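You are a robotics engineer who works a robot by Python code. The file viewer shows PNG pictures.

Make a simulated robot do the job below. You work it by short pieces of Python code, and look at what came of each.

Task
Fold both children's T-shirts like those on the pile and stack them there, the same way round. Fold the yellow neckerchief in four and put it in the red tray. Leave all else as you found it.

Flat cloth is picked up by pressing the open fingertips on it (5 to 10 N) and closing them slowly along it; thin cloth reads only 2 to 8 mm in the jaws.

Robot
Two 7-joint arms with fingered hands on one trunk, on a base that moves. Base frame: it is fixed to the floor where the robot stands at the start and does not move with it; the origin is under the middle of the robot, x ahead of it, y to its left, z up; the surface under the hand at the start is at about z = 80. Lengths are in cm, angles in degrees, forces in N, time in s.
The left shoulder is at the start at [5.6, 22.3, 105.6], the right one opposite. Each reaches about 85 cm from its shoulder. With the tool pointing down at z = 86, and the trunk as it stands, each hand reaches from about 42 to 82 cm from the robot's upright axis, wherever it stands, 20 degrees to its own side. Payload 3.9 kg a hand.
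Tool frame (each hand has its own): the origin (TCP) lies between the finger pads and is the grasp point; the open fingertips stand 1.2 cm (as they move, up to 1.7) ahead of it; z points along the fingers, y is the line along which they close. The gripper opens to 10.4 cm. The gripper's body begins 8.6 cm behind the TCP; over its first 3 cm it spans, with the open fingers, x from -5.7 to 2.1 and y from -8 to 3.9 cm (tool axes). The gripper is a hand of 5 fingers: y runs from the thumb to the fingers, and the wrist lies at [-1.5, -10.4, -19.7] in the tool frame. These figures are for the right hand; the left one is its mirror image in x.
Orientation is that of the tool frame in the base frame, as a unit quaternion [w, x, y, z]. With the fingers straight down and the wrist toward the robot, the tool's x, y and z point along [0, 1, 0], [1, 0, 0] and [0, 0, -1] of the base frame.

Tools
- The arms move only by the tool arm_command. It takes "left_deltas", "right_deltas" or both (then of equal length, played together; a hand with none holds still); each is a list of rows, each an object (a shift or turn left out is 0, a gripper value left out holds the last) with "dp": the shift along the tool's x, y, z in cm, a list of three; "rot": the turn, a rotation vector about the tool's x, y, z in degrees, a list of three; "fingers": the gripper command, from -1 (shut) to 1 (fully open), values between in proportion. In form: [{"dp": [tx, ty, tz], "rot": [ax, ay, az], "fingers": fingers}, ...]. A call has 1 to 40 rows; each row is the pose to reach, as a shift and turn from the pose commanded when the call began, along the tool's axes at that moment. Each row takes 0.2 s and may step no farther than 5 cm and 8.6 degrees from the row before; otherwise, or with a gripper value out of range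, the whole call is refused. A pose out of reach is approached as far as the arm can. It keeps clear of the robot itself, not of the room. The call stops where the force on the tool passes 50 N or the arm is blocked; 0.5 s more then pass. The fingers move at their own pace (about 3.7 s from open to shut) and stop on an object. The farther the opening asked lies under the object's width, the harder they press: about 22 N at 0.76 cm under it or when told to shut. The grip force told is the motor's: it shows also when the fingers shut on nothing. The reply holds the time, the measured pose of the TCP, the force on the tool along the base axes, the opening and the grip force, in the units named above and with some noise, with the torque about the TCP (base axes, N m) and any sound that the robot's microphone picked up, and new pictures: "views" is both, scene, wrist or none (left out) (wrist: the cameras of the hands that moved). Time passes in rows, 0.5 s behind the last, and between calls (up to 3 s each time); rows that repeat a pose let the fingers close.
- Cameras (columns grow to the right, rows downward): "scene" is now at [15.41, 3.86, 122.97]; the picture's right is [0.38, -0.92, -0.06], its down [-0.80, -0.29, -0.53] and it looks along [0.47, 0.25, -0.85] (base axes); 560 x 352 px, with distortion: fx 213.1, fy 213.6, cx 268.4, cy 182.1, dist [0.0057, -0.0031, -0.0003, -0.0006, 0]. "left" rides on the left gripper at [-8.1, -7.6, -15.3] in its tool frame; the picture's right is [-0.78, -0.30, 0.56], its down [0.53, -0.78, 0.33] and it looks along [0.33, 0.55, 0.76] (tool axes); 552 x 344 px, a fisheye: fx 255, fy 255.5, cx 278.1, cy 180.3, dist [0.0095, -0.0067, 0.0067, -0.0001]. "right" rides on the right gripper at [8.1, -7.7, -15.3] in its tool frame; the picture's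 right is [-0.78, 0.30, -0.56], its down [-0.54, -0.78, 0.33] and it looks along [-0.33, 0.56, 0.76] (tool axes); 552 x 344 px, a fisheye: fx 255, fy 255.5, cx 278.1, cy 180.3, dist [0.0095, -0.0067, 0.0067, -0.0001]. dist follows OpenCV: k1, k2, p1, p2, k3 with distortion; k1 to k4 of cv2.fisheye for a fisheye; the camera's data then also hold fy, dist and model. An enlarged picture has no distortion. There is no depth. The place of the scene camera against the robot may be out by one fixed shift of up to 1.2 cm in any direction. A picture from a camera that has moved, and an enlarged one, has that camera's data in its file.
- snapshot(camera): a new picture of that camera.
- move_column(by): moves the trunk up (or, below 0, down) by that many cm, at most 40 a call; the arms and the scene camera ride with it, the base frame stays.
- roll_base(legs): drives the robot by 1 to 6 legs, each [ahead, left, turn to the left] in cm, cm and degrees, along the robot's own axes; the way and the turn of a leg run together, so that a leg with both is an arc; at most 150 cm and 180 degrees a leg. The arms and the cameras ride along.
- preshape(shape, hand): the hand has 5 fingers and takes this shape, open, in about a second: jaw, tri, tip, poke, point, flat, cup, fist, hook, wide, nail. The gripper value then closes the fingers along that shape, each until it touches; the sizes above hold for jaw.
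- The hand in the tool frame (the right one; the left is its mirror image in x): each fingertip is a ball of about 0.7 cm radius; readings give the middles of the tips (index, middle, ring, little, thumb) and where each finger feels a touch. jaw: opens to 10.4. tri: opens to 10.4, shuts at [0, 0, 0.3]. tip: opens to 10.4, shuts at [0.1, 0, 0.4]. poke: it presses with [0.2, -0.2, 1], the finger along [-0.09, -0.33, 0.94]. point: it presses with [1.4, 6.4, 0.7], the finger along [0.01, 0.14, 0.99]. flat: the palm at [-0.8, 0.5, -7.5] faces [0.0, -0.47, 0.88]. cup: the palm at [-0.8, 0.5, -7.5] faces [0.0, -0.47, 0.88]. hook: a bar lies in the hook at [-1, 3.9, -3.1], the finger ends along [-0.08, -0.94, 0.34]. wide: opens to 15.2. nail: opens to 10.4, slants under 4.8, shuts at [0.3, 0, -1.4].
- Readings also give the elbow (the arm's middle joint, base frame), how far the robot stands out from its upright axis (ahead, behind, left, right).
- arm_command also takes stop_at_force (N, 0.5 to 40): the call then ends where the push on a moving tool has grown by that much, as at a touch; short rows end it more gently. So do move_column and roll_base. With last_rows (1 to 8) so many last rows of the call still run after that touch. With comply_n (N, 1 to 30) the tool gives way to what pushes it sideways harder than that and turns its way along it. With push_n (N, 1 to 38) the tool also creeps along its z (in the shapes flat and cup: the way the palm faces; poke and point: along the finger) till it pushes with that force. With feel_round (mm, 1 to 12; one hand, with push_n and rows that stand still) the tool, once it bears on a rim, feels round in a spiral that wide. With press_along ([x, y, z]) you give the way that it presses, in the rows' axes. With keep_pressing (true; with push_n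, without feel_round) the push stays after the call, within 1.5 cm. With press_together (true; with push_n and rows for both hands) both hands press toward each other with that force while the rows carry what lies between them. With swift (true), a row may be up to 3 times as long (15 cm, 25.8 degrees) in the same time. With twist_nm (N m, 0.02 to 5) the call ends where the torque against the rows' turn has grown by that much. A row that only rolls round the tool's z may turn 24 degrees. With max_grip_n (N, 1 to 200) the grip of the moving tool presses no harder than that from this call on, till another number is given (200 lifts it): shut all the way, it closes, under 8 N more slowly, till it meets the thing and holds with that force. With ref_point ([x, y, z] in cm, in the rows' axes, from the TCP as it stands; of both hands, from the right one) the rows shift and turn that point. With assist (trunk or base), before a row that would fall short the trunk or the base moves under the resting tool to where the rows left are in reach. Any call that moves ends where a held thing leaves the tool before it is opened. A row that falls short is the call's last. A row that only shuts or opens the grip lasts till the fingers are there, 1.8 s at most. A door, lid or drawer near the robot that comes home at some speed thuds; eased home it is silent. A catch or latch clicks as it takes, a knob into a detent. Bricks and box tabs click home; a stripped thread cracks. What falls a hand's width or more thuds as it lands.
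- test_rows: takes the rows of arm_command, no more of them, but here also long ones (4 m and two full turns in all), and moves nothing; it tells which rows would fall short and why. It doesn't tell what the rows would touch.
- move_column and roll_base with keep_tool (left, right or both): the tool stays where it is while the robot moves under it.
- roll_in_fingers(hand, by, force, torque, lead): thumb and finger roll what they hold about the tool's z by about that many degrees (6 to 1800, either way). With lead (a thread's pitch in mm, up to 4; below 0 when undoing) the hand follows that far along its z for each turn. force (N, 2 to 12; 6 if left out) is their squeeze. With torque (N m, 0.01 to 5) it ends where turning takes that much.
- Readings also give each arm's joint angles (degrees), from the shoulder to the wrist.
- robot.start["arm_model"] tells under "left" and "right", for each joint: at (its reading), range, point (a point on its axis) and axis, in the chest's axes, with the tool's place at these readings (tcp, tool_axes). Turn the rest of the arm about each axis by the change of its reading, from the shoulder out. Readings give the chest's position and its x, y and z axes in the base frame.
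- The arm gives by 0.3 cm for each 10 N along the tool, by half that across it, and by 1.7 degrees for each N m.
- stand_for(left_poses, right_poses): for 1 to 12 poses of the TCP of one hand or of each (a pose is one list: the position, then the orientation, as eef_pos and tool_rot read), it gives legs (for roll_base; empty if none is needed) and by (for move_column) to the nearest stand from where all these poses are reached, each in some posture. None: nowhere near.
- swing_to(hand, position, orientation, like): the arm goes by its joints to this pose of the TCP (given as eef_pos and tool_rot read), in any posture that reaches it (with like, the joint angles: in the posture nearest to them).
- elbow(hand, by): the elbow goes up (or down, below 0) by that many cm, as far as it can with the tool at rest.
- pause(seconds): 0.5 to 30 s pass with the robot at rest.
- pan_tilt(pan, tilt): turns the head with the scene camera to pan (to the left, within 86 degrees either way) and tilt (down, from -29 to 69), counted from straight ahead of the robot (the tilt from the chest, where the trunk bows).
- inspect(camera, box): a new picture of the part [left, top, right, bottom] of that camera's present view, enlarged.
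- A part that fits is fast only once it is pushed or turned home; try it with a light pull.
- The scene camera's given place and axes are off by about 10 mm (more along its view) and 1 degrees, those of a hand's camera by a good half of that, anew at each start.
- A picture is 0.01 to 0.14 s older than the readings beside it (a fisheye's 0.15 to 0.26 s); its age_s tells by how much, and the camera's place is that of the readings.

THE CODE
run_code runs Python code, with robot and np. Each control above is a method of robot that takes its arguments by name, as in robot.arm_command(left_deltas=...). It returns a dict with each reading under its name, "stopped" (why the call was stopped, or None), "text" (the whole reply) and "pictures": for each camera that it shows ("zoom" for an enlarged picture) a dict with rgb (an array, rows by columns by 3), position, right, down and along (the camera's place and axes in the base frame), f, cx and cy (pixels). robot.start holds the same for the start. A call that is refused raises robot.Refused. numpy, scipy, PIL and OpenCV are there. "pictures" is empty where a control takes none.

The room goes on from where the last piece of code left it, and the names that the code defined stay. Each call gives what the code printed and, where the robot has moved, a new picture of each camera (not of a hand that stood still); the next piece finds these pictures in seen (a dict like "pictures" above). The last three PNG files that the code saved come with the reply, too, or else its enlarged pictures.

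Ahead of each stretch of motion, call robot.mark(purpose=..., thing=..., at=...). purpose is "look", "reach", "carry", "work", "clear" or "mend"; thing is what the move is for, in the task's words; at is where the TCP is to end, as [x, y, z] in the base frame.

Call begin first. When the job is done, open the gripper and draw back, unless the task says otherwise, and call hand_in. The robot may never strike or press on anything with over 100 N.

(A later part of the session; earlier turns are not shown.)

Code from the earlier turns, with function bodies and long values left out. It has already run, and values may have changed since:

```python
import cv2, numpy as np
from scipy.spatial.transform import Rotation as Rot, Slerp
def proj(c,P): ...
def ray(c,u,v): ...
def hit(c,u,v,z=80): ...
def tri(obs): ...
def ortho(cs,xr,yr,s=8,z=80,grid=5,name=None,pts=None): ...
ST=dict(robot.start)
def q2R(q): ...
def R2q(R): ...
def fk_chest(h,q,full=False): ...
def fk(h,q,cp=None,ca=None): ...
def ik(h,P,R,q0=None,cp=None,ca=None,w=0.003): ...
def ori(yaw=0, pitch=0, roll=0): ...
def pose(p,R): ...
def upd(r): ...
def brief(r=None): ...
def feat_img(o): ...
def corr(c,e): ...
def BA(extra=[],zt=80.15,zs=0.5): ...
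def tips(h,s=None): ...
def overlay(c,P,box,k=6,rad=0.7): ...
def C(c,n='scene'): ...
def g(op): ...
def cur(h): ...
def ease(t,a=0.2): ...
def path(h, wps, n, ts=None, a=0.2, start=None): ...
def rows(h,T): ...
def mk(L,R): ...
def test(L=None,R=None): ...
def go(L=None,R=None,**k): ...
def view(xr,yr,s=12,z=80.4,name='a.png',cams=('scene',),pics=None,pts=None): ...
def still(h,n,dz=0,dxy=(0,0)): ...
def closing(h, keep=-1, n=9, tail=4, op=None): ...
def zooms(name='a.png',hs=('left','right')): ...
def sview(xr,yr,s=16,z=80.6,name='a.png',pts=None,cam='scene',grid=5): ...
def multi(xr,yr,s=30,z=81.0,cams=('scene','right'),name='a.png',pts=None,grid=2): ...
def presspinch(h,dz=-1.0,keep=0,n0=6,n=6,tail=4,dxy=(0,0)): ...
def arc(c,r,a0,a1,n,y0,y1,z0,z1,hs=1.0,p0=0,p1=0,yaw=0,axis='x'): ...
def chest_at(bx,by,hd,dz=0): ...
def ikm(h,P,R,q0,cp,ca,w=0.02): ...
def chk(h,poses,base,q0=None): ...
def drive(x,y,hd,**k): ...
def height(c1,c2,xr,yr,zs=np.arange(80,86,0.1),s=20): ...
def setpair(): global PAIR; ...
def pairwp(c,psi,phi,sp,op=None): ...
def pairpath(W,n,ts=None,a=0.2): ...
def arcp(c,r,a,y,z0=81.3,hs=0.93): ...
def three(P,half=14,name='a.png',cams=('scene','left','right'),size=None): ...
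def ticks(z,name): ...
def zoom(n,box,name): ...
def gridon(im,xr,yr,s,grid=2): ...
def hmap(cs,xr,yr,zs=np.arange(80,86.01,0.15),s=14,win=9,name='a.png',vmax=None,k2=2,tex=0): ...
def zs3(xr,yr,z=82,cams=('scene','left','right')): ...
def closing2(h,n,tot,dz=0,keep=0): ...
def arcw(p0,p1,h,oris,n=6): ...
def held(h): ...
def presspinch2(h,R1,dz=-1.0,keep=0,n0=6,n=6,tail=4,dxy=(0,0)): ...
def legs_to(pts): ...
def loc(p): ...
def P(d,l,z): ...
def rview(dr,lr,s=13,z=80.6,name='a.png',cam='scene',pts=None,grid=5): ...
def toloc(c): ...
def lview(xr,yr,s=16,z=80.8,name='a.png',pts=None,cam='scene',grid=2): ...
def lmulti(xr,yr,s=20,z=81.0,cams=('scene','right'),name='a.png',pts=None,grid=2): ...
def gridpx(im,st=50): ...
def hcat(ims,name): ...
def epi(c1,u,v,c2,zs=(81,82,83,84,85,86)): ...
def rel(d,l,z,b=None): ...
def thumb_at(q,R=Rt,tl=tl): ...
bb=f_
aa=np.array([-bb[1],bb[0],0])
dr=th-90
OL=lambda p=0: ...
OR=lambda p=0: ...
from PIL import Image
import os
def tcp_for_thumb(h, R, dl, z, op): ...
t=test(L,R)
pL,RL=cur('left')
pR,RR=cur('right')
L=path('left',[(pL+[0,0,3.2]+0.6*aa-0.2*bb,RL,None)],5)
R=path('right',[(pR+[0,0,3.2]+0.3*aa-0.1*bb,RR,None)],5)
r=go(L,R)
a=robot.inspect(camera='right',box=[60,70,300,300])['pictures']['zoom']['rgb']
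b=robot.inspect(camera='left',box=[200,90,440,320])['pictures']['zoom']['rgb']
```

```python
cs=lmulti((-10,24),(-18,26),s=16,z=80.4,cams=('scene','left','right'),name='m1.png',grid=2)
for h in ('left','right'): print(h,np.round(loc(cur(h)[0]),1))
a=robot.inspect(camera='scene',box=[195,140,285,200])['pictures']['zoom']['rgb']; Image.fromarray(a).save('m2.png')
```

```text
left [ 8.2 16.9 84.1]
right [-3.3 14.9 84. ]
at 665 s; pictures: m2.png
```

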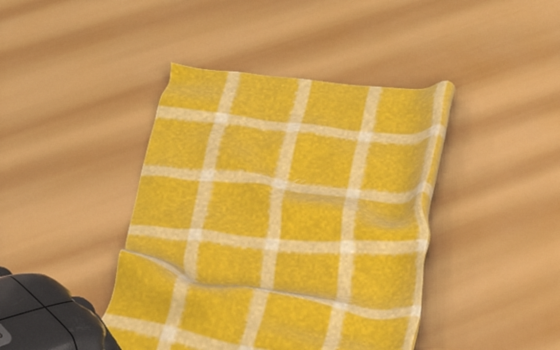

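View /workdir/runs/start0/m1.png

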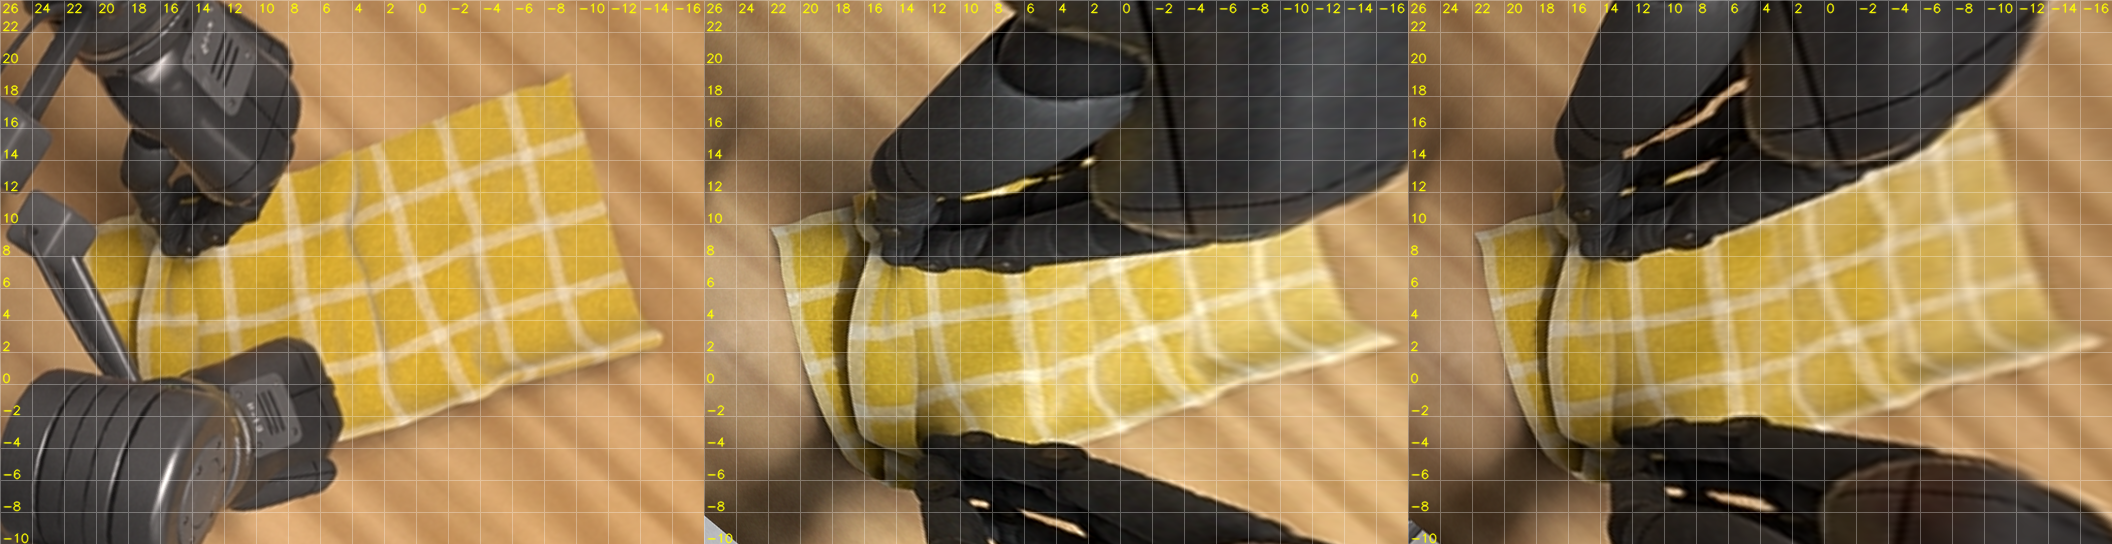

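```python
ang=np.radians(16); nh=np.array([np.cos(ang),np.sin(ang)]); uh=np.array([-np.sin(ang),np.cos(ang)]); O=np.array([1.95,-13.85])
def Q(n,u,z):
    dl=O+n*nh+u*uh; return P(dl[0],dl[1],z)
def nu(p):
    q=np.asarray(loc(p))[:2]-O; return np.round([q@nh,q@uh,p[2]],1)
dq=dr+16
print(nu(cur('left')[0]),nu(cur('right')[0]))
def camd(L,R): return min(np.linalg.norm(a[0]+a[1].apply([-8.1,-7.6,-15.3])-b[0]-b[1].apply([8.1,-7.7,-15.3])) for a,b in zip(L,R))
oL=lambda p:ori(dq-22,p,-7); oR=lambda p:ori(dq+22,p,7)
WL=[(Q(13.6,31.2,86.3),ori(dq-26,3,-5),0),(Q(13.3,29.5,91.2),oL(3),0),(Q(13.3,24.5,95.0),oL(2),0),(Q(13.3,17.5,96.0),oL(0),0),(Q(13.3,11,93),oL(0),0),(Q(13.3,7,88.5),oL(0),0),(Q(13.3,5.2,85),oL(0),0)]
WR=[(Q(2.0,29.0,86.0),ori(dq+18,3,5),0),(Q(1.7,27.5,90.3),oR(3),0),(Q(1.7,23.5,93.4),oR(2),0),(Q(1.7,17.5,94.2),oR(0),0),(Q(1.7,12,91.8),oR(0),0),(Q(1.7,8.7,88),oR(0),0),(Q(1.7,7.2,85),oR(0),0)]
ts=np.cumsum([7,5,6,7,7,6,4.5])
L=path('left',WL,30,ts); R=path('right',WR,30,ts)
print('cam',camd(L,R),'spacing',[round(float(np.linalg.norm(a[0]-b[0])),1) for a,b in zip(L,R)])
t=test(L,R)
```

```text
[14.5 27.8 84.1] [ 2.9 29.1 84. ]
cam 3.8605465643100527 spacing [11.7, 11.7, 11.6, 11.5, 11.5, 11.6, 11.8, 11.9, 11.8, 11.8, 11.8, 11.8, 11.8, 11.7, 11.7, 11.7, 11.7, 11.7, 11.7, 11.7, 11.7, 11.7, 11.7, 11.7, 11.7, 11.8, 11.8, 11.8, 11.8, 11.8]
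left max step 2.15 2.5
right max step 1.88 3.0
every row is in reach
left fingertips at the last pose, as now bent (base frame): [[52.5, 71.6, 84.7], [53.7, 72.8, 84.7], [54.8, 73.9, 84.7], [56.4, 74.8, 85.7], [52.9, 72.3, 85.2]]
right fingertips at the last pose, as now bent (base frame): [[45.7, 64.4, 84.6], [45.2, 62.5, 84.5], [44.6, 61.1, 84.6], [44.4, 59.4, 85.6], [44.8, 63.8, 85.0]]
at 665 s; pictures: scene
```

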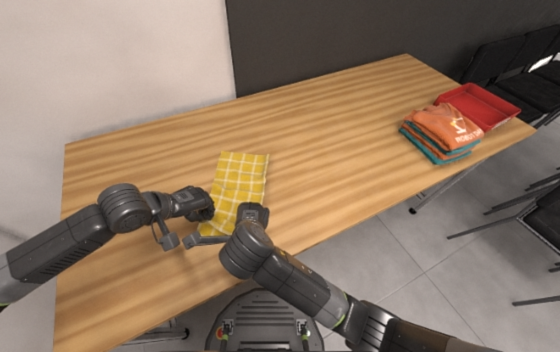

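```python
def camds(L,R): return np.round([np.linalg.norm(a[0]+a[1].apply([-8.1,-7.6,-15.3])-b[0]-b[1].apply([8.1,-7.7,-15.3])) for a,b in zip(L,R)],1)
WL[0]=(WL[0][0],ori(dq-28,3,-9),0); WR[0]=(WR[0][0],ori(dq+18,3,9),0)
L=path('left',WL,30,ts); R=path('right',WR,30,ts)
print(camds(L,R))
t=test(L,R)
if 'fall short' not in t and camds(L,R).min()>4.3:
    robot.mark(purpose='work',thing='yellow neckerchief',at=[float(x) for x in WL[-1][0]])
    go(L,R)
    a=robot.inspect(camera='right',box=[40,60,330,344])['pictures']['zoom']['rgb']
    b=robot.inspect(camera='left',box=[220,60,510,344])['pictures']['zoom']['rgb']
    Image.fromarray(np.hstack([a,b])).save('m2.png')
```

```text
[3.9 4.2 4.7 5.3 6.1 7.2 8.3 7.9 7.3 6.8 6.7 6.7 6.6 6.5 6.4 6.3 6.2 6.1 6.1 6.1 6.1 6.1 6.1 6.2 6.2 6.2 6.2 6.2 6.2 6.2]
left max step 2.15 2.5
right max step 1.88 3.4
every row is in reach
left fingertips at the last pose, as now bent (base frame): [[52.5, 71.6, 84.7], [53.7, 72.8, 84.7], [54.8, 73.9, 84.7], [56.4, 74.8, 85.7], [52.9, 72.3, 85.2]]
right fingertips at the last pose, as now bent (base frame): [[45.7, 64.4, 84.6], [45.2, 62.5, 84.5], [44.6, 61.1, 84.6], [44.4, 59.4, 85.6], [44.8, 63.8, 85.0]]
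at 665 s; pictures: scene
```

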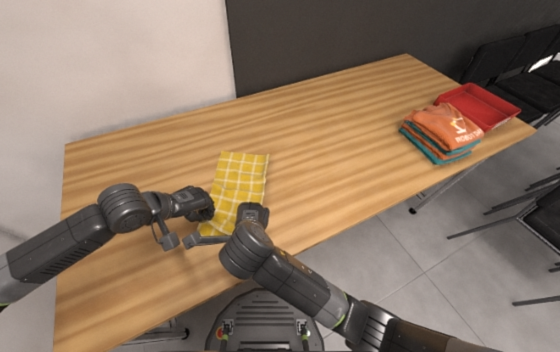

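```python
robot.mark(purpose='work',thing='yellow neckerchief',at=[float(x) for x in WL[-1][0]])
go(L,R)
a=robot.inspect(camera='right',box=[40,60,330,344])['pictures']['zoom']['rgb']
b=robot.inspect(camera='left',box=[220,60,510,344])['pictures']['zoom']['rgb']
Image.fromarray(np.hstack([a,b])).save('m2.png')
```

```text
t 671.7 stopped: None
l [52.51, 72.53, 85.08] F [-0.3, -0.1, 0.4] op 0.07 g 21.6 q [43.1, 26.3, -41.3, 80.5, 49.6, -62.3, 3.2] el [31.4, 107.6, 100.6]
r [44.69, 63.76, 84.89] F [-0.3, -0.4, -0.7] op 0.46 g 22.3 q [42.8, 11.0, -51.5, 85.4, 21.7, -70.7, 39.6] el [6.2, 50.1, 98.5]
at 672 s; pictures: scene, right, left, m2.png
```

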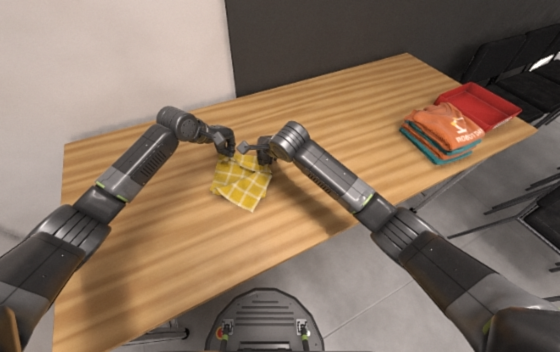

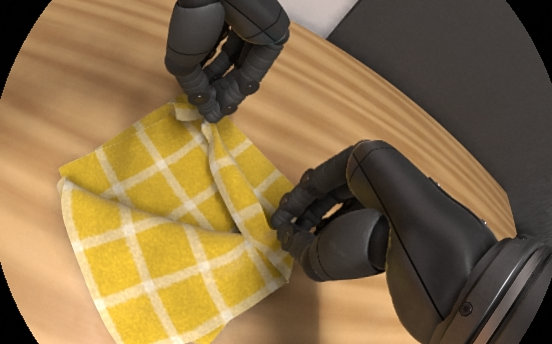

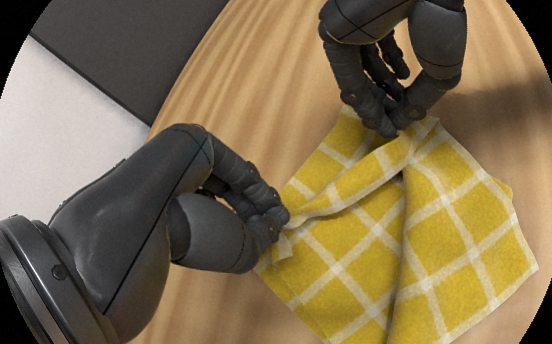

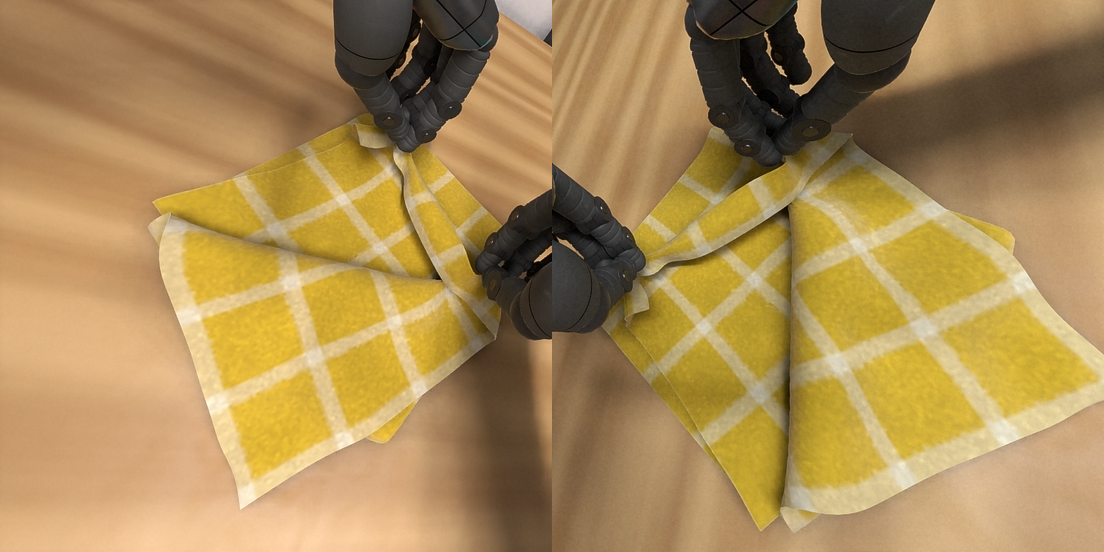

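```python
_b0=Q(0,0,0); _bb=Q(1,0,0)-_b0; _aa=Q(0,1,0)-_b0
b0,bb,aa=_b0,_bb,_aa; dr=dq
print(P(13.3,5.2,85),loc(cur('left')[0]),loc(cur('right')[0]))
cs=lmulti((-6,24),(-6,26),s=20,z=80.6,cams=('scene','left','right'),name='m1.png',grid=2)
Image.open('m1.png').save('m3.png')
```

```text
[52.57 72.55 85.  ] [13.3  5.2 85.1] [ 1.7  7.1 84.9]
at 672 s; pictures: m1.png, m3.png
```

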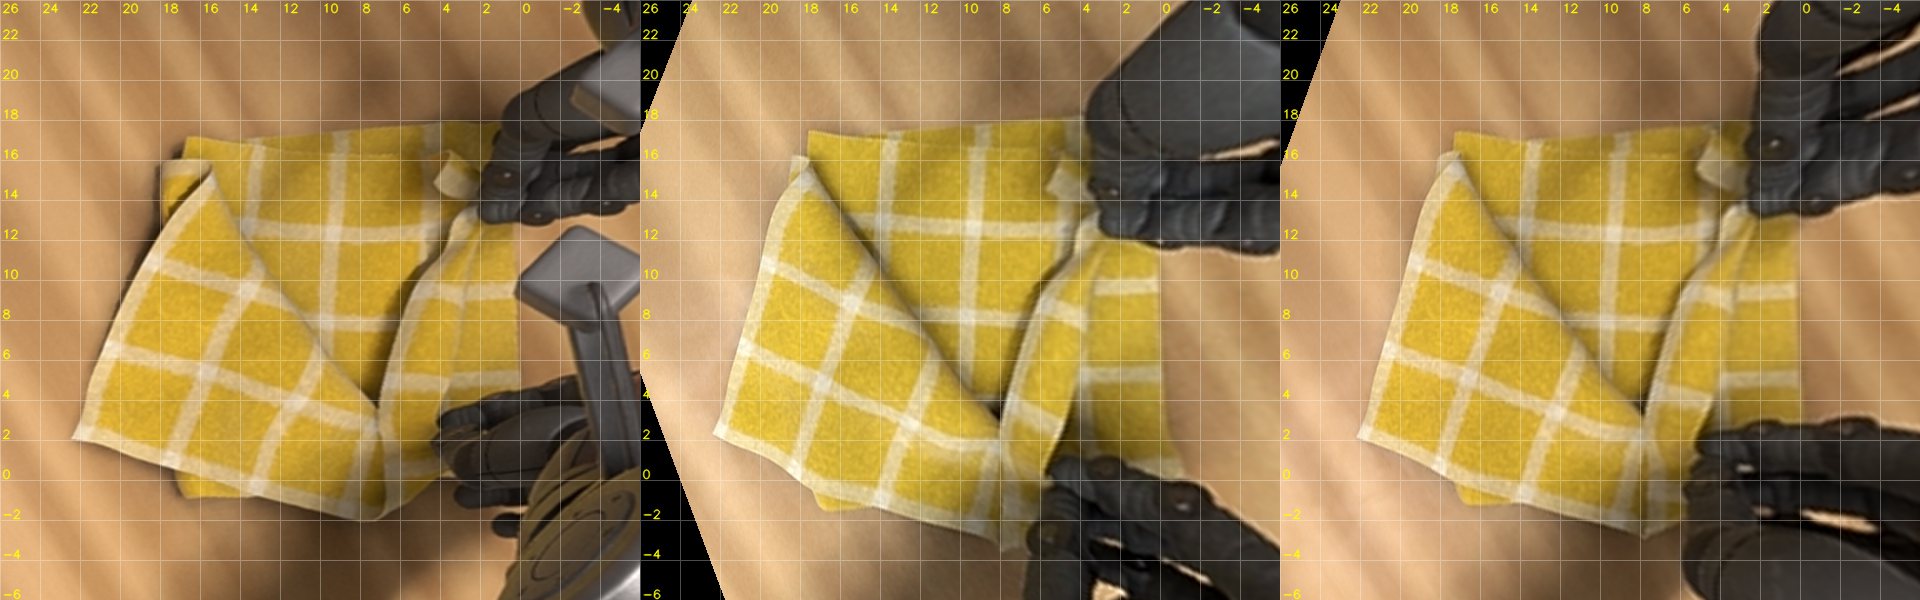

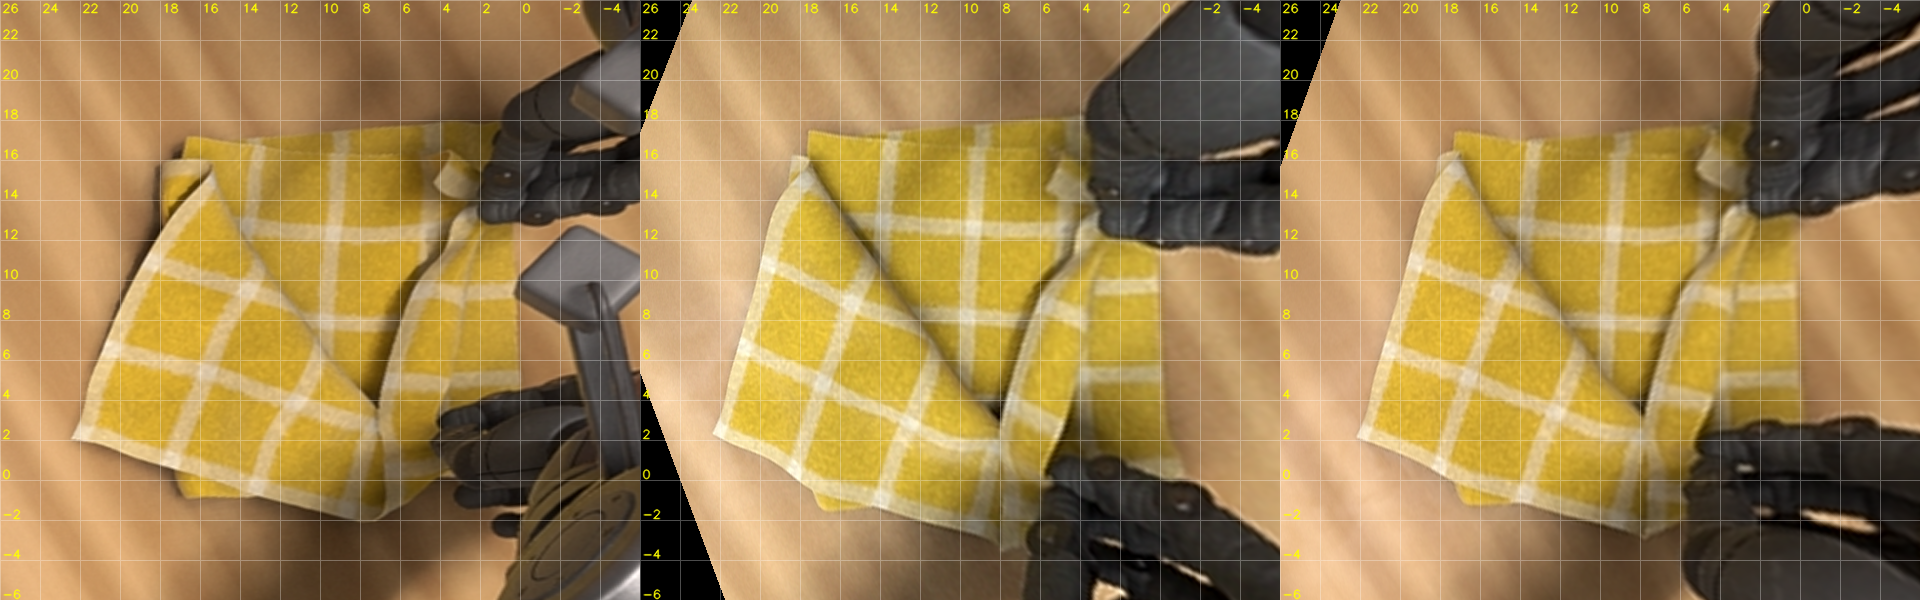

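View /workdir/runs/start0/m1.png

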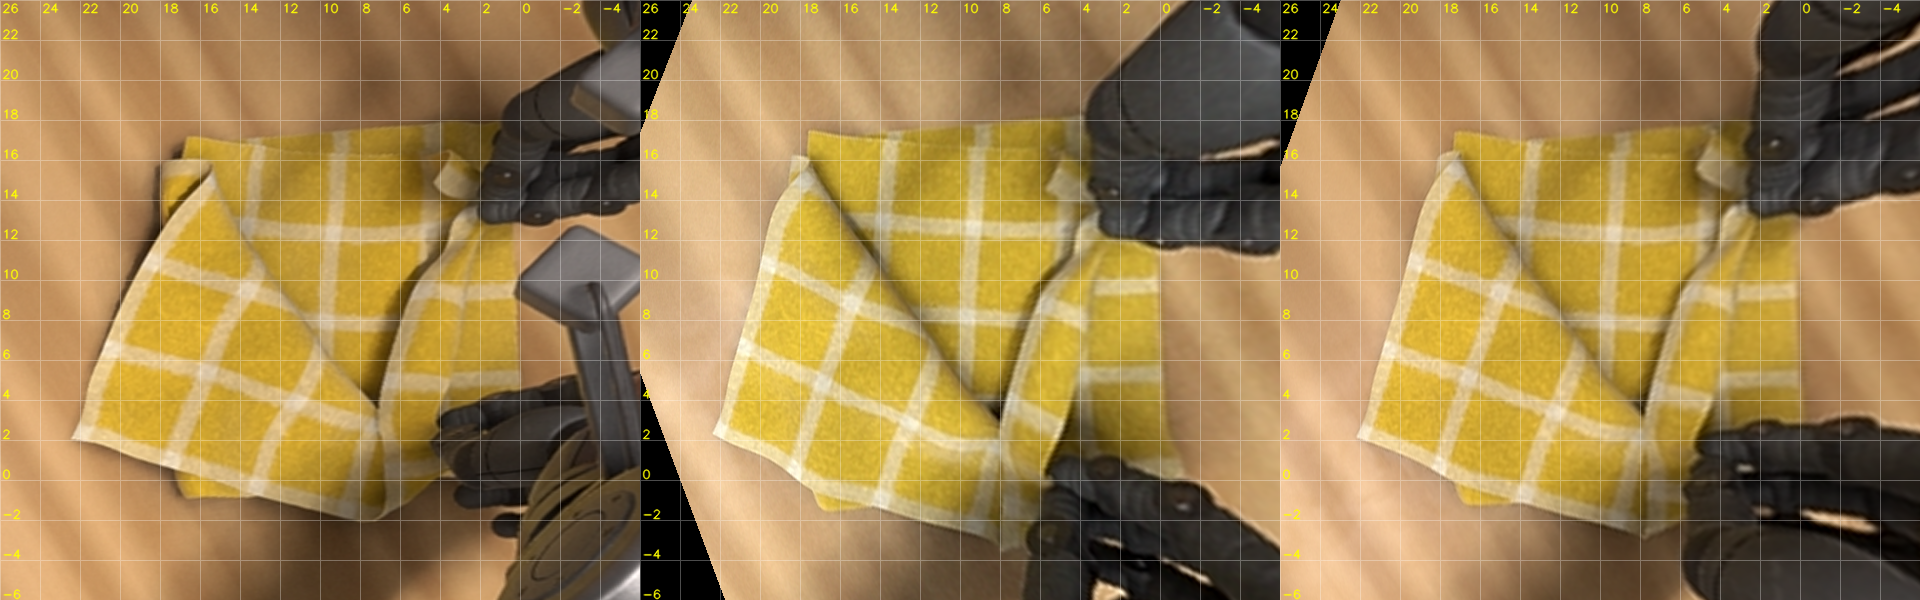

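```python
def open_keep(h,p,R,op,n,keep=1.0):
    y=R.apply([0,1,0]); T=[]
    for i in range(1,n+1):
        t=i/n; o=op*t; T.append((p-keep*y*max(0,o-0.3)/2,R,g(o)))
    return T
RL=ori(dr-20,-14,-5); RR=ori(dr+20,-14,5)
pL=P(13.9,3.2,82.3); pR=P(2.1,5.2,82.5)
L=path('left',[(pL+[0,0,1.2]+0.6*aa,ori(dr-21,-8,-6),0),(pL,RL,0)],7); R=path('right',[(pR+[0,0,1.1]+0.6*aa,ori(dr+21,-8,6),0),(pR,RR,0)],7)
L+=open_keep('left',pL,RL,3.6,8); R+=open_keep('right',pR,RR,4.4,8)
L+=L[-1:]*2; R+=R[-1:]*2
print(camds(L,R)); t=test(L,R)
if 'fall short' not in t and camds(L,R).min()>3.9:
    robot.mark(purpose='work',thing='yellow neckerchief',at=[float(x) for x in pL])
    go(L,R)
    a=robot.inspect(camera='right',box=[40,60,330,344])['pictures']['zoom']['rgb']
    b=robot.inspect(camera='left',box=[220,60,510,344])['pictures']['zoom']['rgb']
    Image.fromarray(np.hstack([a,b])).save('m2.png')
    for h in ('left','right'): print(h,np.round([loc(t) for t in tips(h)],1))
```

```text
[5.9 5.3 4.7 4.  3.4 2.8 2.6 2.7 2.8 3.  3.1 3.3 3.4 3.6 3.7 3.7 3.7]
left max step 0.7 2.6
right max step 0.61 2.5
every row is in reach
left fingertips at the last pose, as now bent (base frame): [[53.6, 72.5, 82.1], [54.6, 73.7, 82.4], [55.8, 74.8, 82.4], [57.5, 75.5, 83.4], [54.0, 73.0, 82.7]]
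right fingertips at the last pose, as now bent (base frame): [[45.5, 64.1, 82.5], [45.0, 62.3, 82.5], [44.4, 60.9, 82.7], [44.4, 59.1, 83.7], [44.8, 63.5, 83.2]]
at 672 s; pictures: scene
```

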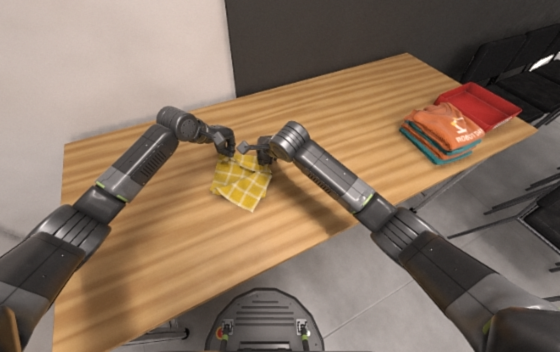

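```python
def pp(R,p,hd=None):
    hd=dr if hd is None else hd
    Z=Rot.from_euler('z',hd,degrees=True); return Z*Rot.from_euler('y',-p,degrees=True)*Z.inv()*R
RL=pp(oL(0),-13); RR=pp(oR(0),-13)
L=path('left',[(pL+[0,0,1.2]+0.6*aa,pp(oL(0),-7),0),(pL,RL,0)],7); R=path('right',[(pR+[0,0,1.1]+0.6*aa,pp(oR(0),-7),0),(pR,RR,0)],7)
L+=open_keep('left',pL,RL,3.6,8); R+=open_keep('right',pR,RR,4.4,8)
L+=L[-1:]*2; R+=R[-1:]*2
print(camds(L,R)); t=test(L,R)
if 'fall short' not in t and camds(L,R).min()>3.9:
    robot.mark(purpose='work',thing='yellow neckerchief',at=[float(x) for x in pL])
    go(L,R)
    a=robot.inspect(camera='right',box=[40,60,330,344])['pictures']['zoom']['rgb']
    b=robot.inspect(camera='left',box=[220,60,510,344])['pictures']['zoom']['rgb']
    Image.fromarray(np.hstack([a,b])).save('m2.png')
    for h in ('left','right'): print(h,np.round([loc(t) for t in tips(h)],1))
```

```text
[6.2 6.3 6.4 6.4 6.4 6.4 6.4 6.5 6.7 6.9 7.1 7.3 7.5 7.7 7.9 7.9 7.9]
left max step 0.75 2.4
right max step 0.65 2.3
every row is in reach
left fingertips at the last pose, as now bent (base frame): [[53.6, 72.5, 82.2], [54.7, 73.7, 82.2], [55.9, 74.8, 82.0], [57.6, 75.5, 82.8], [54.0, 73.1, 82.7]]
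right fingertips at the last pose, as now bent (base frame): [[45.5, 64.1, 82.5], [45.0, 62.3, 82.3], [44.5, 60.8, 82.3], [44.4, 59.0, 83.1], [44.8, 63.4, 83.1]]
t 675.2 stopped: None
l [53.7, 73.29, 82.59] F [0.2, -0.2, 0.2] op 3.47 g 0.1 q [50.7, 20.3, -42.5, 61.3, 56.5, -70.5, -3.7] el [33.3, 103.1, 102.8]
r [44.51, 63.44, 82.93] F [-0.5, -0.4, -0.1] op 4.14 g 0.0 q [46.6, 8.5, -49.2, 73.4, 35.1, -73.2, 33.4] el [8.3, 50.7, 100.0]
left [[13.   2.7 81.9]
 [14.5  2.2 81.4]
 [16.2  1.5 81.5]
 [17.5  0.6 82.4]
 [15.5  7.1 82.9]]
right [[ 3.   4.9 82.1]
 [ 1.4  4.2 81.7]
 [-0.2  3.5 81.7]
 [-1.6  2.6 82.6]
 [ 0.2  9.8 83.2]]
at 675 s; pictures: scene, right, left, m2.png
```

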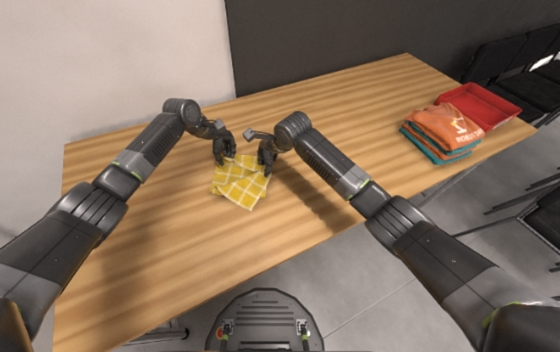

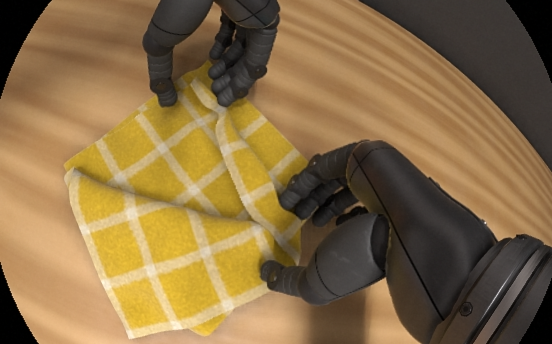

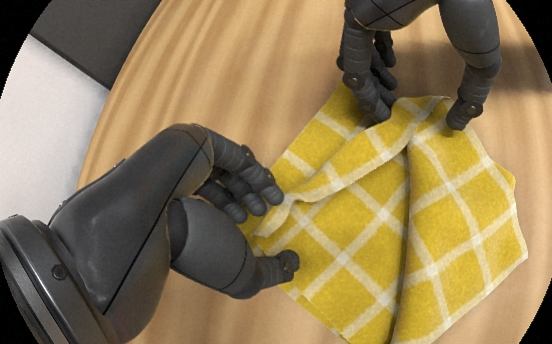

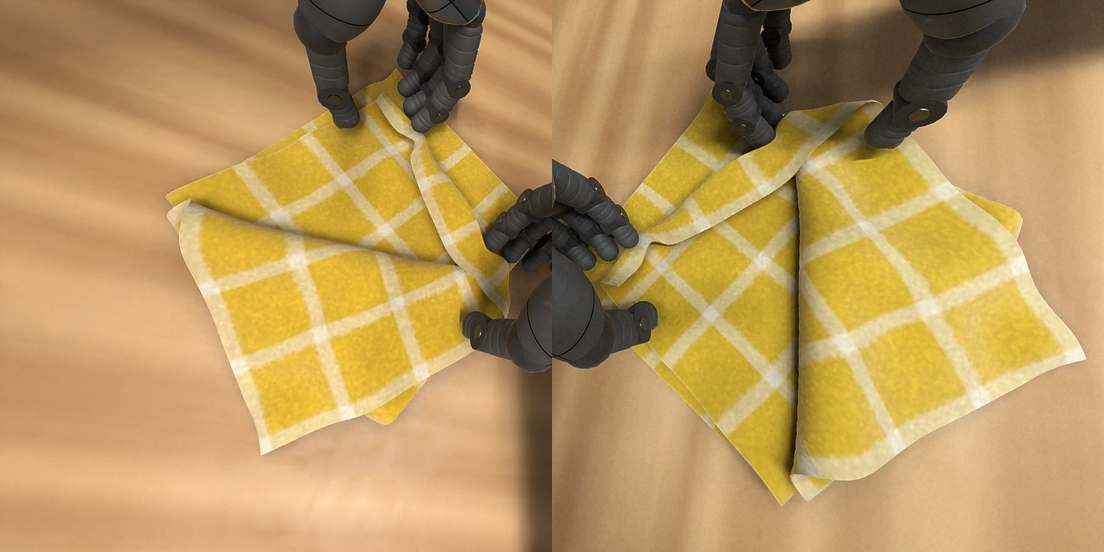

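```python
pts=[loc(t)[:2] for h in ('left','right') for t in tips(h)]
cs=lmulti((-4,20),(-2,14),s=30,z=81.5,cams=('scene','left','right'),name='m1.png',grid=2,pts=pts)
Image.open('m1.png').save('m3.png')
a=robot.inspect(camera='right',box=[160,50,330,320])['pictures']['zoom']['rgb']
b=robot.inspect(camera='left',box=[230,70,490,290])['pictures']['zoom']['rgb']
Image.fromarray(np.hstack([a,b])).save('m2.png')
```

```text
at 675 s; pictures: m1.png, m3.png, m2.png
```

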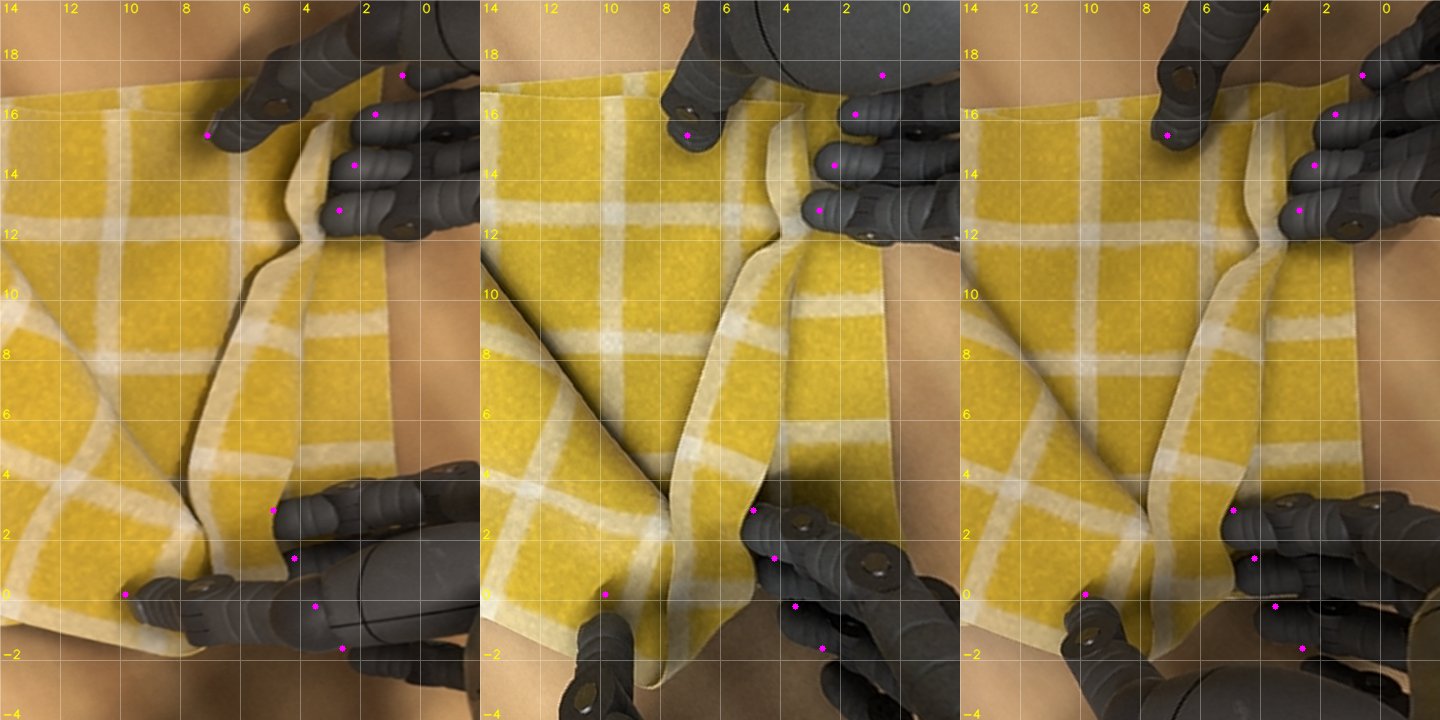

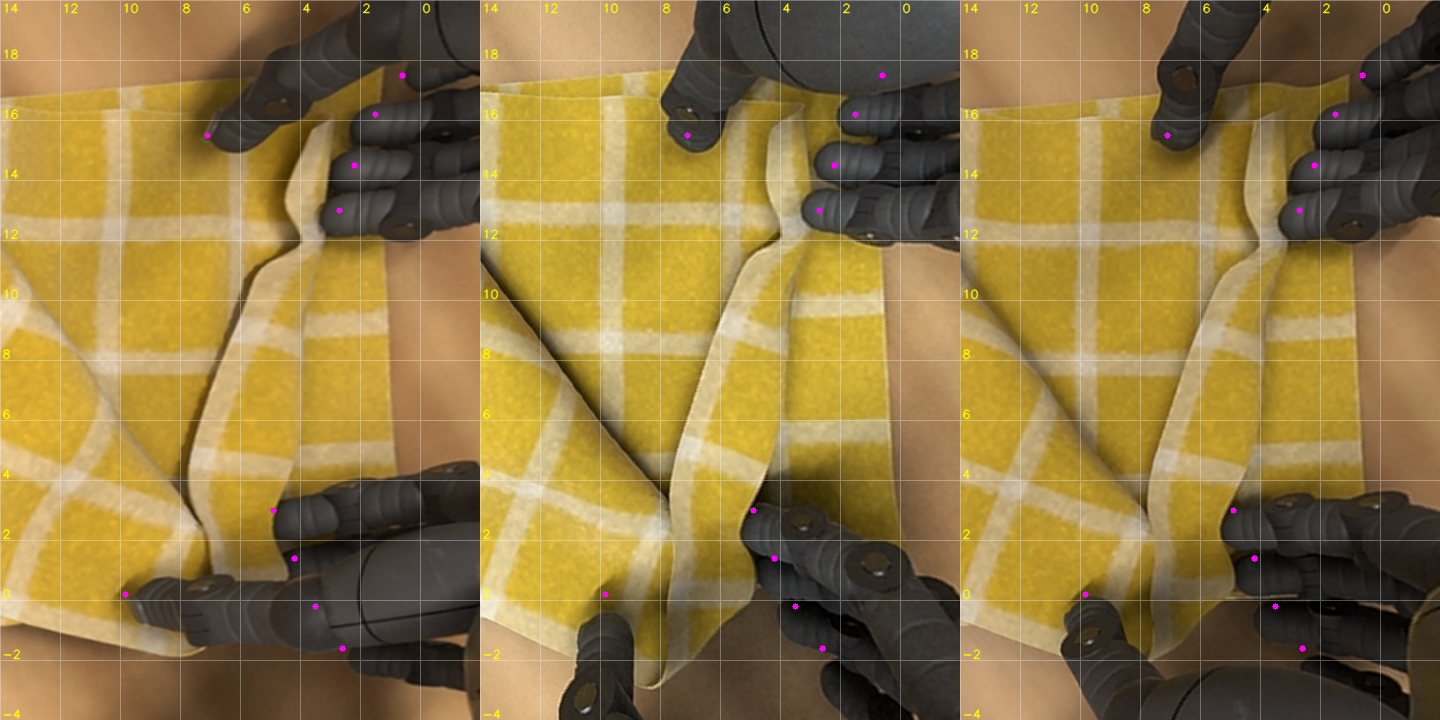

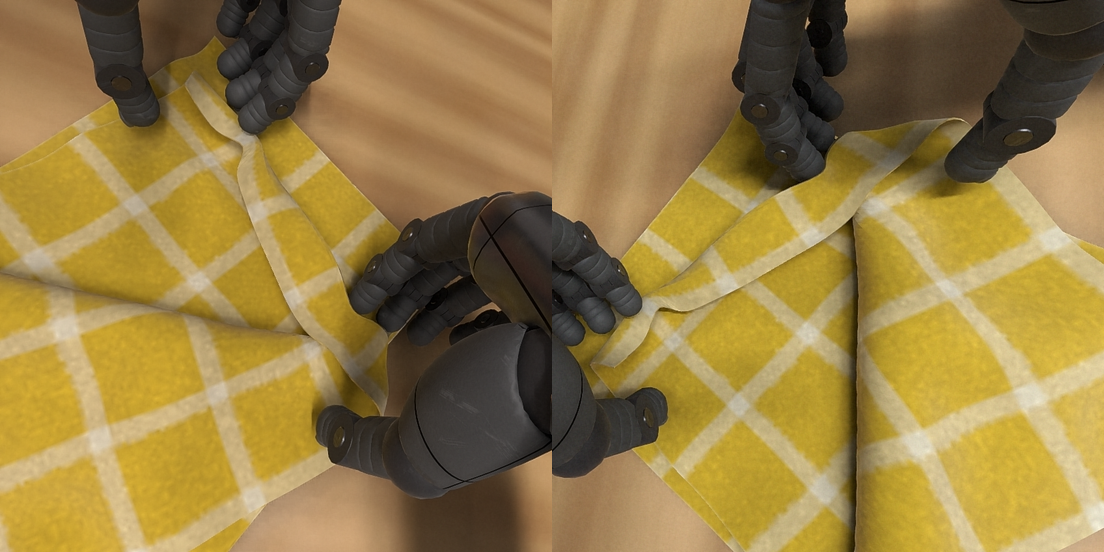

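```python
def at_thumb(h,R,n,u,z):
    return P(n,u,z)-R.apply(np.array(ST[h+'_fingertips'][4],float))
RL=pp(oL(0),15); RR=pp(oR(0),15)
RLm=pp(oL(0),5); RRm=pp(oR(0),5)
WL=[(at_thumb('left',RLm,15.0,6.8,81.7),RLm,None),(at_thumb('left',RL,14.6,5.4,81.2),RL,None),(at_thumb('left',RL,14.6,3,81.2),RL,None),(at_thumb('left',RL,14.6,0.6,81.4),RL,None),(at_thumb('left',RL,15.2,-1,84.5),RL,None)]
WR=[(at_thumb('right',RRm,1.2,9.8,82.1),RRm,None),(at_thumb('right',RR,1.8,8.8,81.6),RR,None),(at_thumb('right',RR,2.0,5,81.6),RR,None),(at_thumb('right',RR,2.0,1.0,81.8),RR,None),(at_thumb('right',RR,1.6,-1,84.8),RR,None)]
ts=np.cumsum([4,3,3.5,3.5,3])
L=path('left',WL,20,ts); R=path('right',WR,20,ts)
for h,T in (('left',L),('right',R)):
    print(h,[round(float((T[i][1].apply(np.array(ST[h+'_fingertips']))+T[i][0])[:4,2].min()),1) for i in range(0,20,2)])
print(camds(L,R)); t=test(L,R)
if 'fall short' not in t and camds(L,R).min()>3.9:
    robot.mark(purpose='work',thing='yellow neckerchief',at=[float(x) for x in WL[-1][0]])
    go(L,R)
    cs=lmulti((-6,24),(-6,26),s=18,z=80.8,cams=('scene','left','right'),name='m1.png',grid=2)
    Image.open('m1.png').save('m3.png'); os.remove('m1.png')
    a=robot.inspect(camera='right',box=[40,60,330,344])['pictures']['zoom']['rgb']
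    b=robot.inspect(camera='left',box=[220,60,510,344])['pictures']['zoom']['rgb']
    Image.fromarray(np.hstack([a,b])).save('m2.png')
```

```text
left [81.4, 81.5, 81.7, 82.0, 82.3, 82.3, 82.3, 82.4, 83.9, 85.4]
right [81.7, 81.9, 82.2, 82.6, 82.9, 82.9, 82.9, 83.1, 84.5, 85.9]
[8.  7.9 7.7 7.4 7.  6.7 6.4 6.2 5.9 5.7 5.4 5.2 5.  4.8 4.8 5.1 5.4 5.6 5.8 5.9]
left max step 1.12 4.9
right max step 1.35 4.8
every row is in reach
left fingertips at the last pose, as now bent (base frame): [[61.2, 66.4, 85.6], [62.6, 67.3, 85.6], [63.9, 68.4, 86.0], [65.1, 69.3, 87.2], [58.8, 70.8, 84.5]]
right fingertips at the last pose, as now bent (base frame): [[57.2, 59.1, 86.2], [56.9, 57.4, 86.2], [56.6, 55.7, 86.5], [56.2, 54.2, 87.7], [51.5, 59.4, 84.9]]
t 679.7 stopped: None
l [60.22, 68.83, 85.41] F [-0.3, 0.0, 0.3] op 3.5 g 0.0 q [46.8, 20.8, -40.5, 65.4, 49.0, -44.5, -9.0] el [32.1, 104.0, 101.3]
r [54.22, 58.94, 85.87] F [-0.1, -0.6, -1.3] op 4.16 g 0.1 q [50.0, 6.5, -53.5, 66.2, 14.0, -51.2, 36.9] el [10.0, 51.3, 101.3]
at 680 s; pictures: scene, right, left, m3.png, m2.png
```

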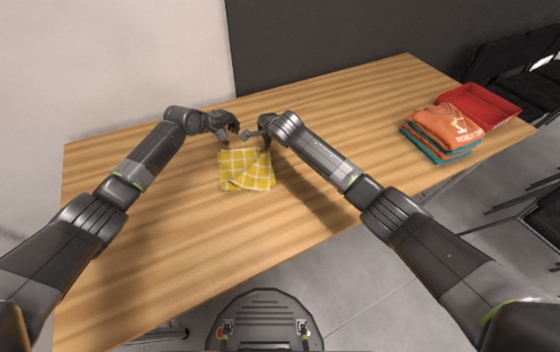

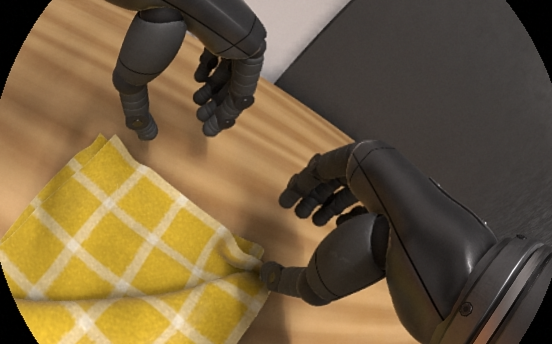

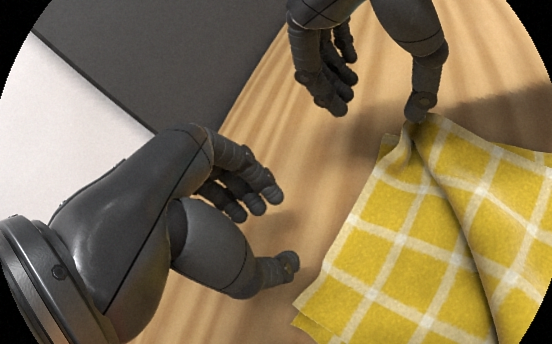

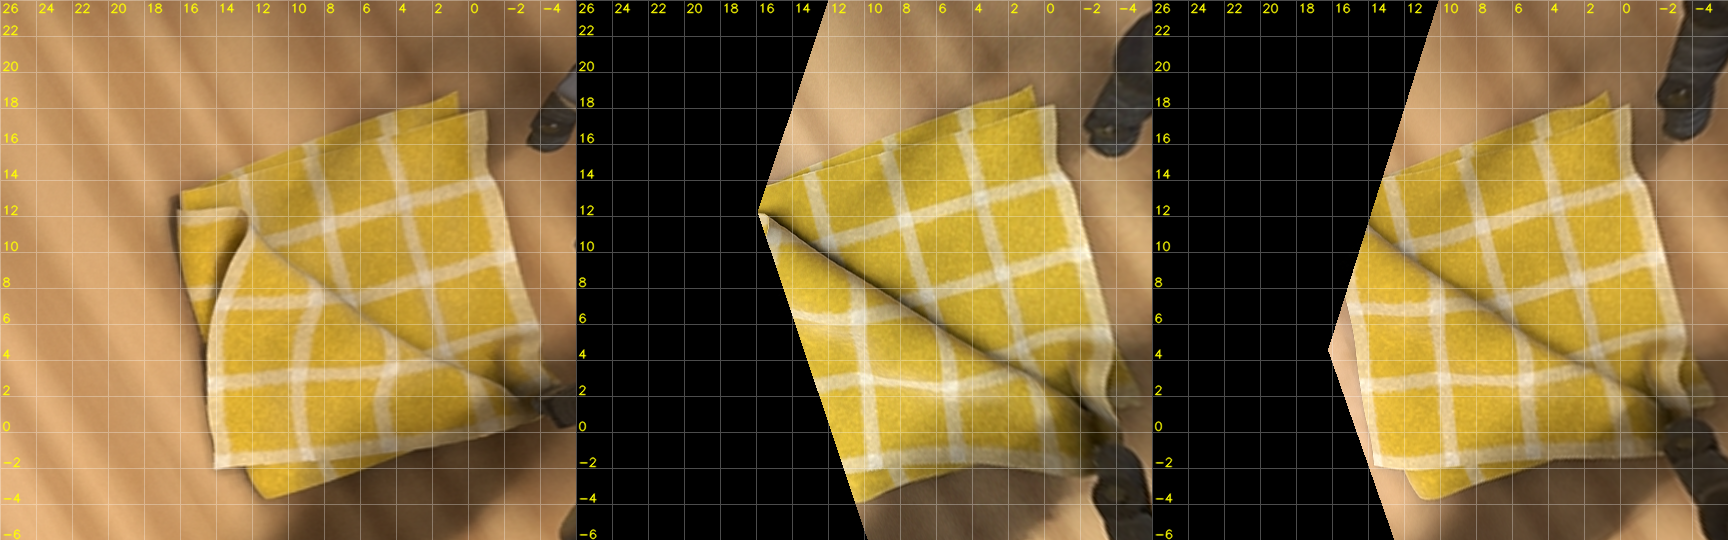

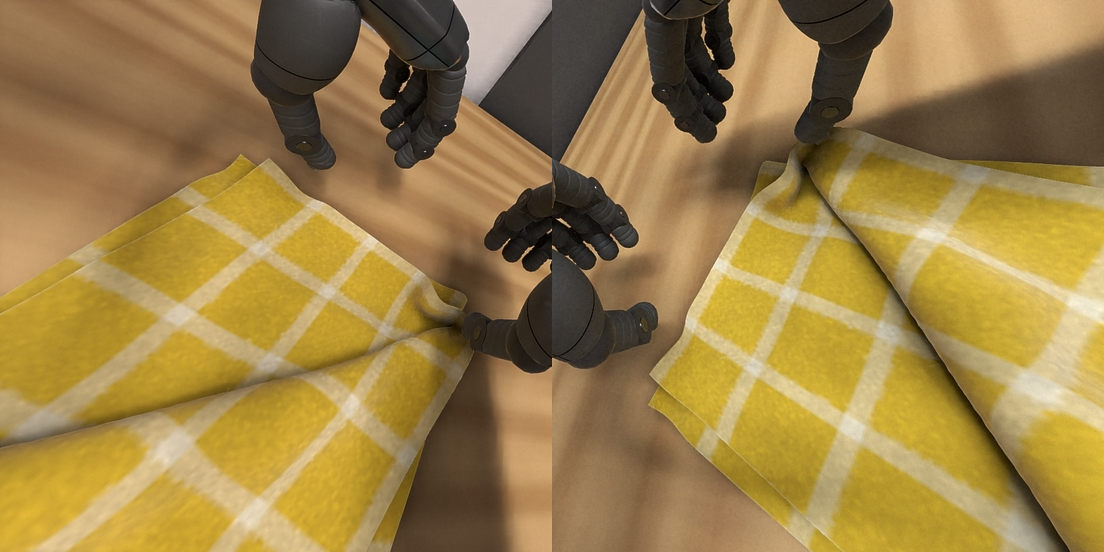

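```python
RR=ori(dr+46,4,1)
pR=tcp_for_thumb('right',RR,(-0.9,12.0),83.4,2.4)
RL=ori(dr+5,8,-5); pL=P(26,15,93)
print(loc(pR))
pr0,Rr0=cur('right')
R=path('right',[(pr0+[0,0,3]-1.0*aa,ori(dr+26,12,5),3.8),(P(0.5,5,89.5),ori(dr+40,6,3),2.8),(pR+[0,0,2.8],RR,2.4),(pR,RR,2.4)],17,ts=np.cumsum([4,7,6,3.5]))
L=path('left',[(P(19,1,90),ori(dr-14,12,-6),3.3),(pL,RL,3.0)],17)
print(camds(L,R)); t=test(L,R)
if 'fall short' not in t and camds(L,R).min()>3.9:
    robot.mark(purpose='reach',thing='yellow neckerchief',at=[float(x) for x in pR])
    go(L,R,stop_at_force=6)
    pts=[loc(t)[:2] for t in tips('right')]; print(np.round([loc(t) for t in tips('right')],1))
    cs=lmulti((-8,22),(-8,20),s=20,z=81.2,cams=('scene','left','right'),name='m1.png',grid=2,pts=pts)
    Image.open('m1.png').save('m3.png'); os.remove('m1.png')
    zooms('m2.png',hs=('right',))
```

```text
[ 0.5 10.6 83.4]
[ 6.   6.7  8.   9.7 11.3 12.7 14.1 15.5 16.6 17.4 18.1 18.7 19.4 20.  20.6 21.  21.1]
left max step 1.87 2.2
right max step 2.76 3.2
every row is in reach
left fingertips at the last pose, as now bent (base frame): [[53.1, 86.8, 93.0], [53.9, 88.3, 92.9], [54.7, 89.8, 93.1], [55.4, 91.1, 94.2], [48.9, 89.7, 92.3]]
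right fingertips at the last pose, as now bent (base frame): [[43.9, 66.0, 83.2], [44.3, 64.3, 83.2], [44.6, 62.7, 83.5], [45.1, 61.2, 84.7], [38.4, 64.1, 82.9]]
t 691.3 stopped: None
l [51.11, 88.61, 93.0] F [-0.2, -0.2, 0.5] op 3.04 g 0.0 q [23.4, 49.6, -24.2, 116.3, 35.6, -68.8, 36.6] el [25.9, 122.3, 102.3]
r [41.11, 64.73, 83.37] F [-0.2, -0.2, -0.9] op 2.44 g 0.1 q [43.5, 20.7, -60.0, 92.1, 33.8, -58.6, 20.9] el [3.4, 45.7, 99.5]
[[ 2.4  9.8 83.1]
 [ 1.2  8.5 83.1]
 [ 0.1  7.4 83.4]
 [-1.   6.1 84.6]
 [-0.8 12.  82.9]]
at 691 s; pictures: scene, right, left, m3.png, m2.png
```

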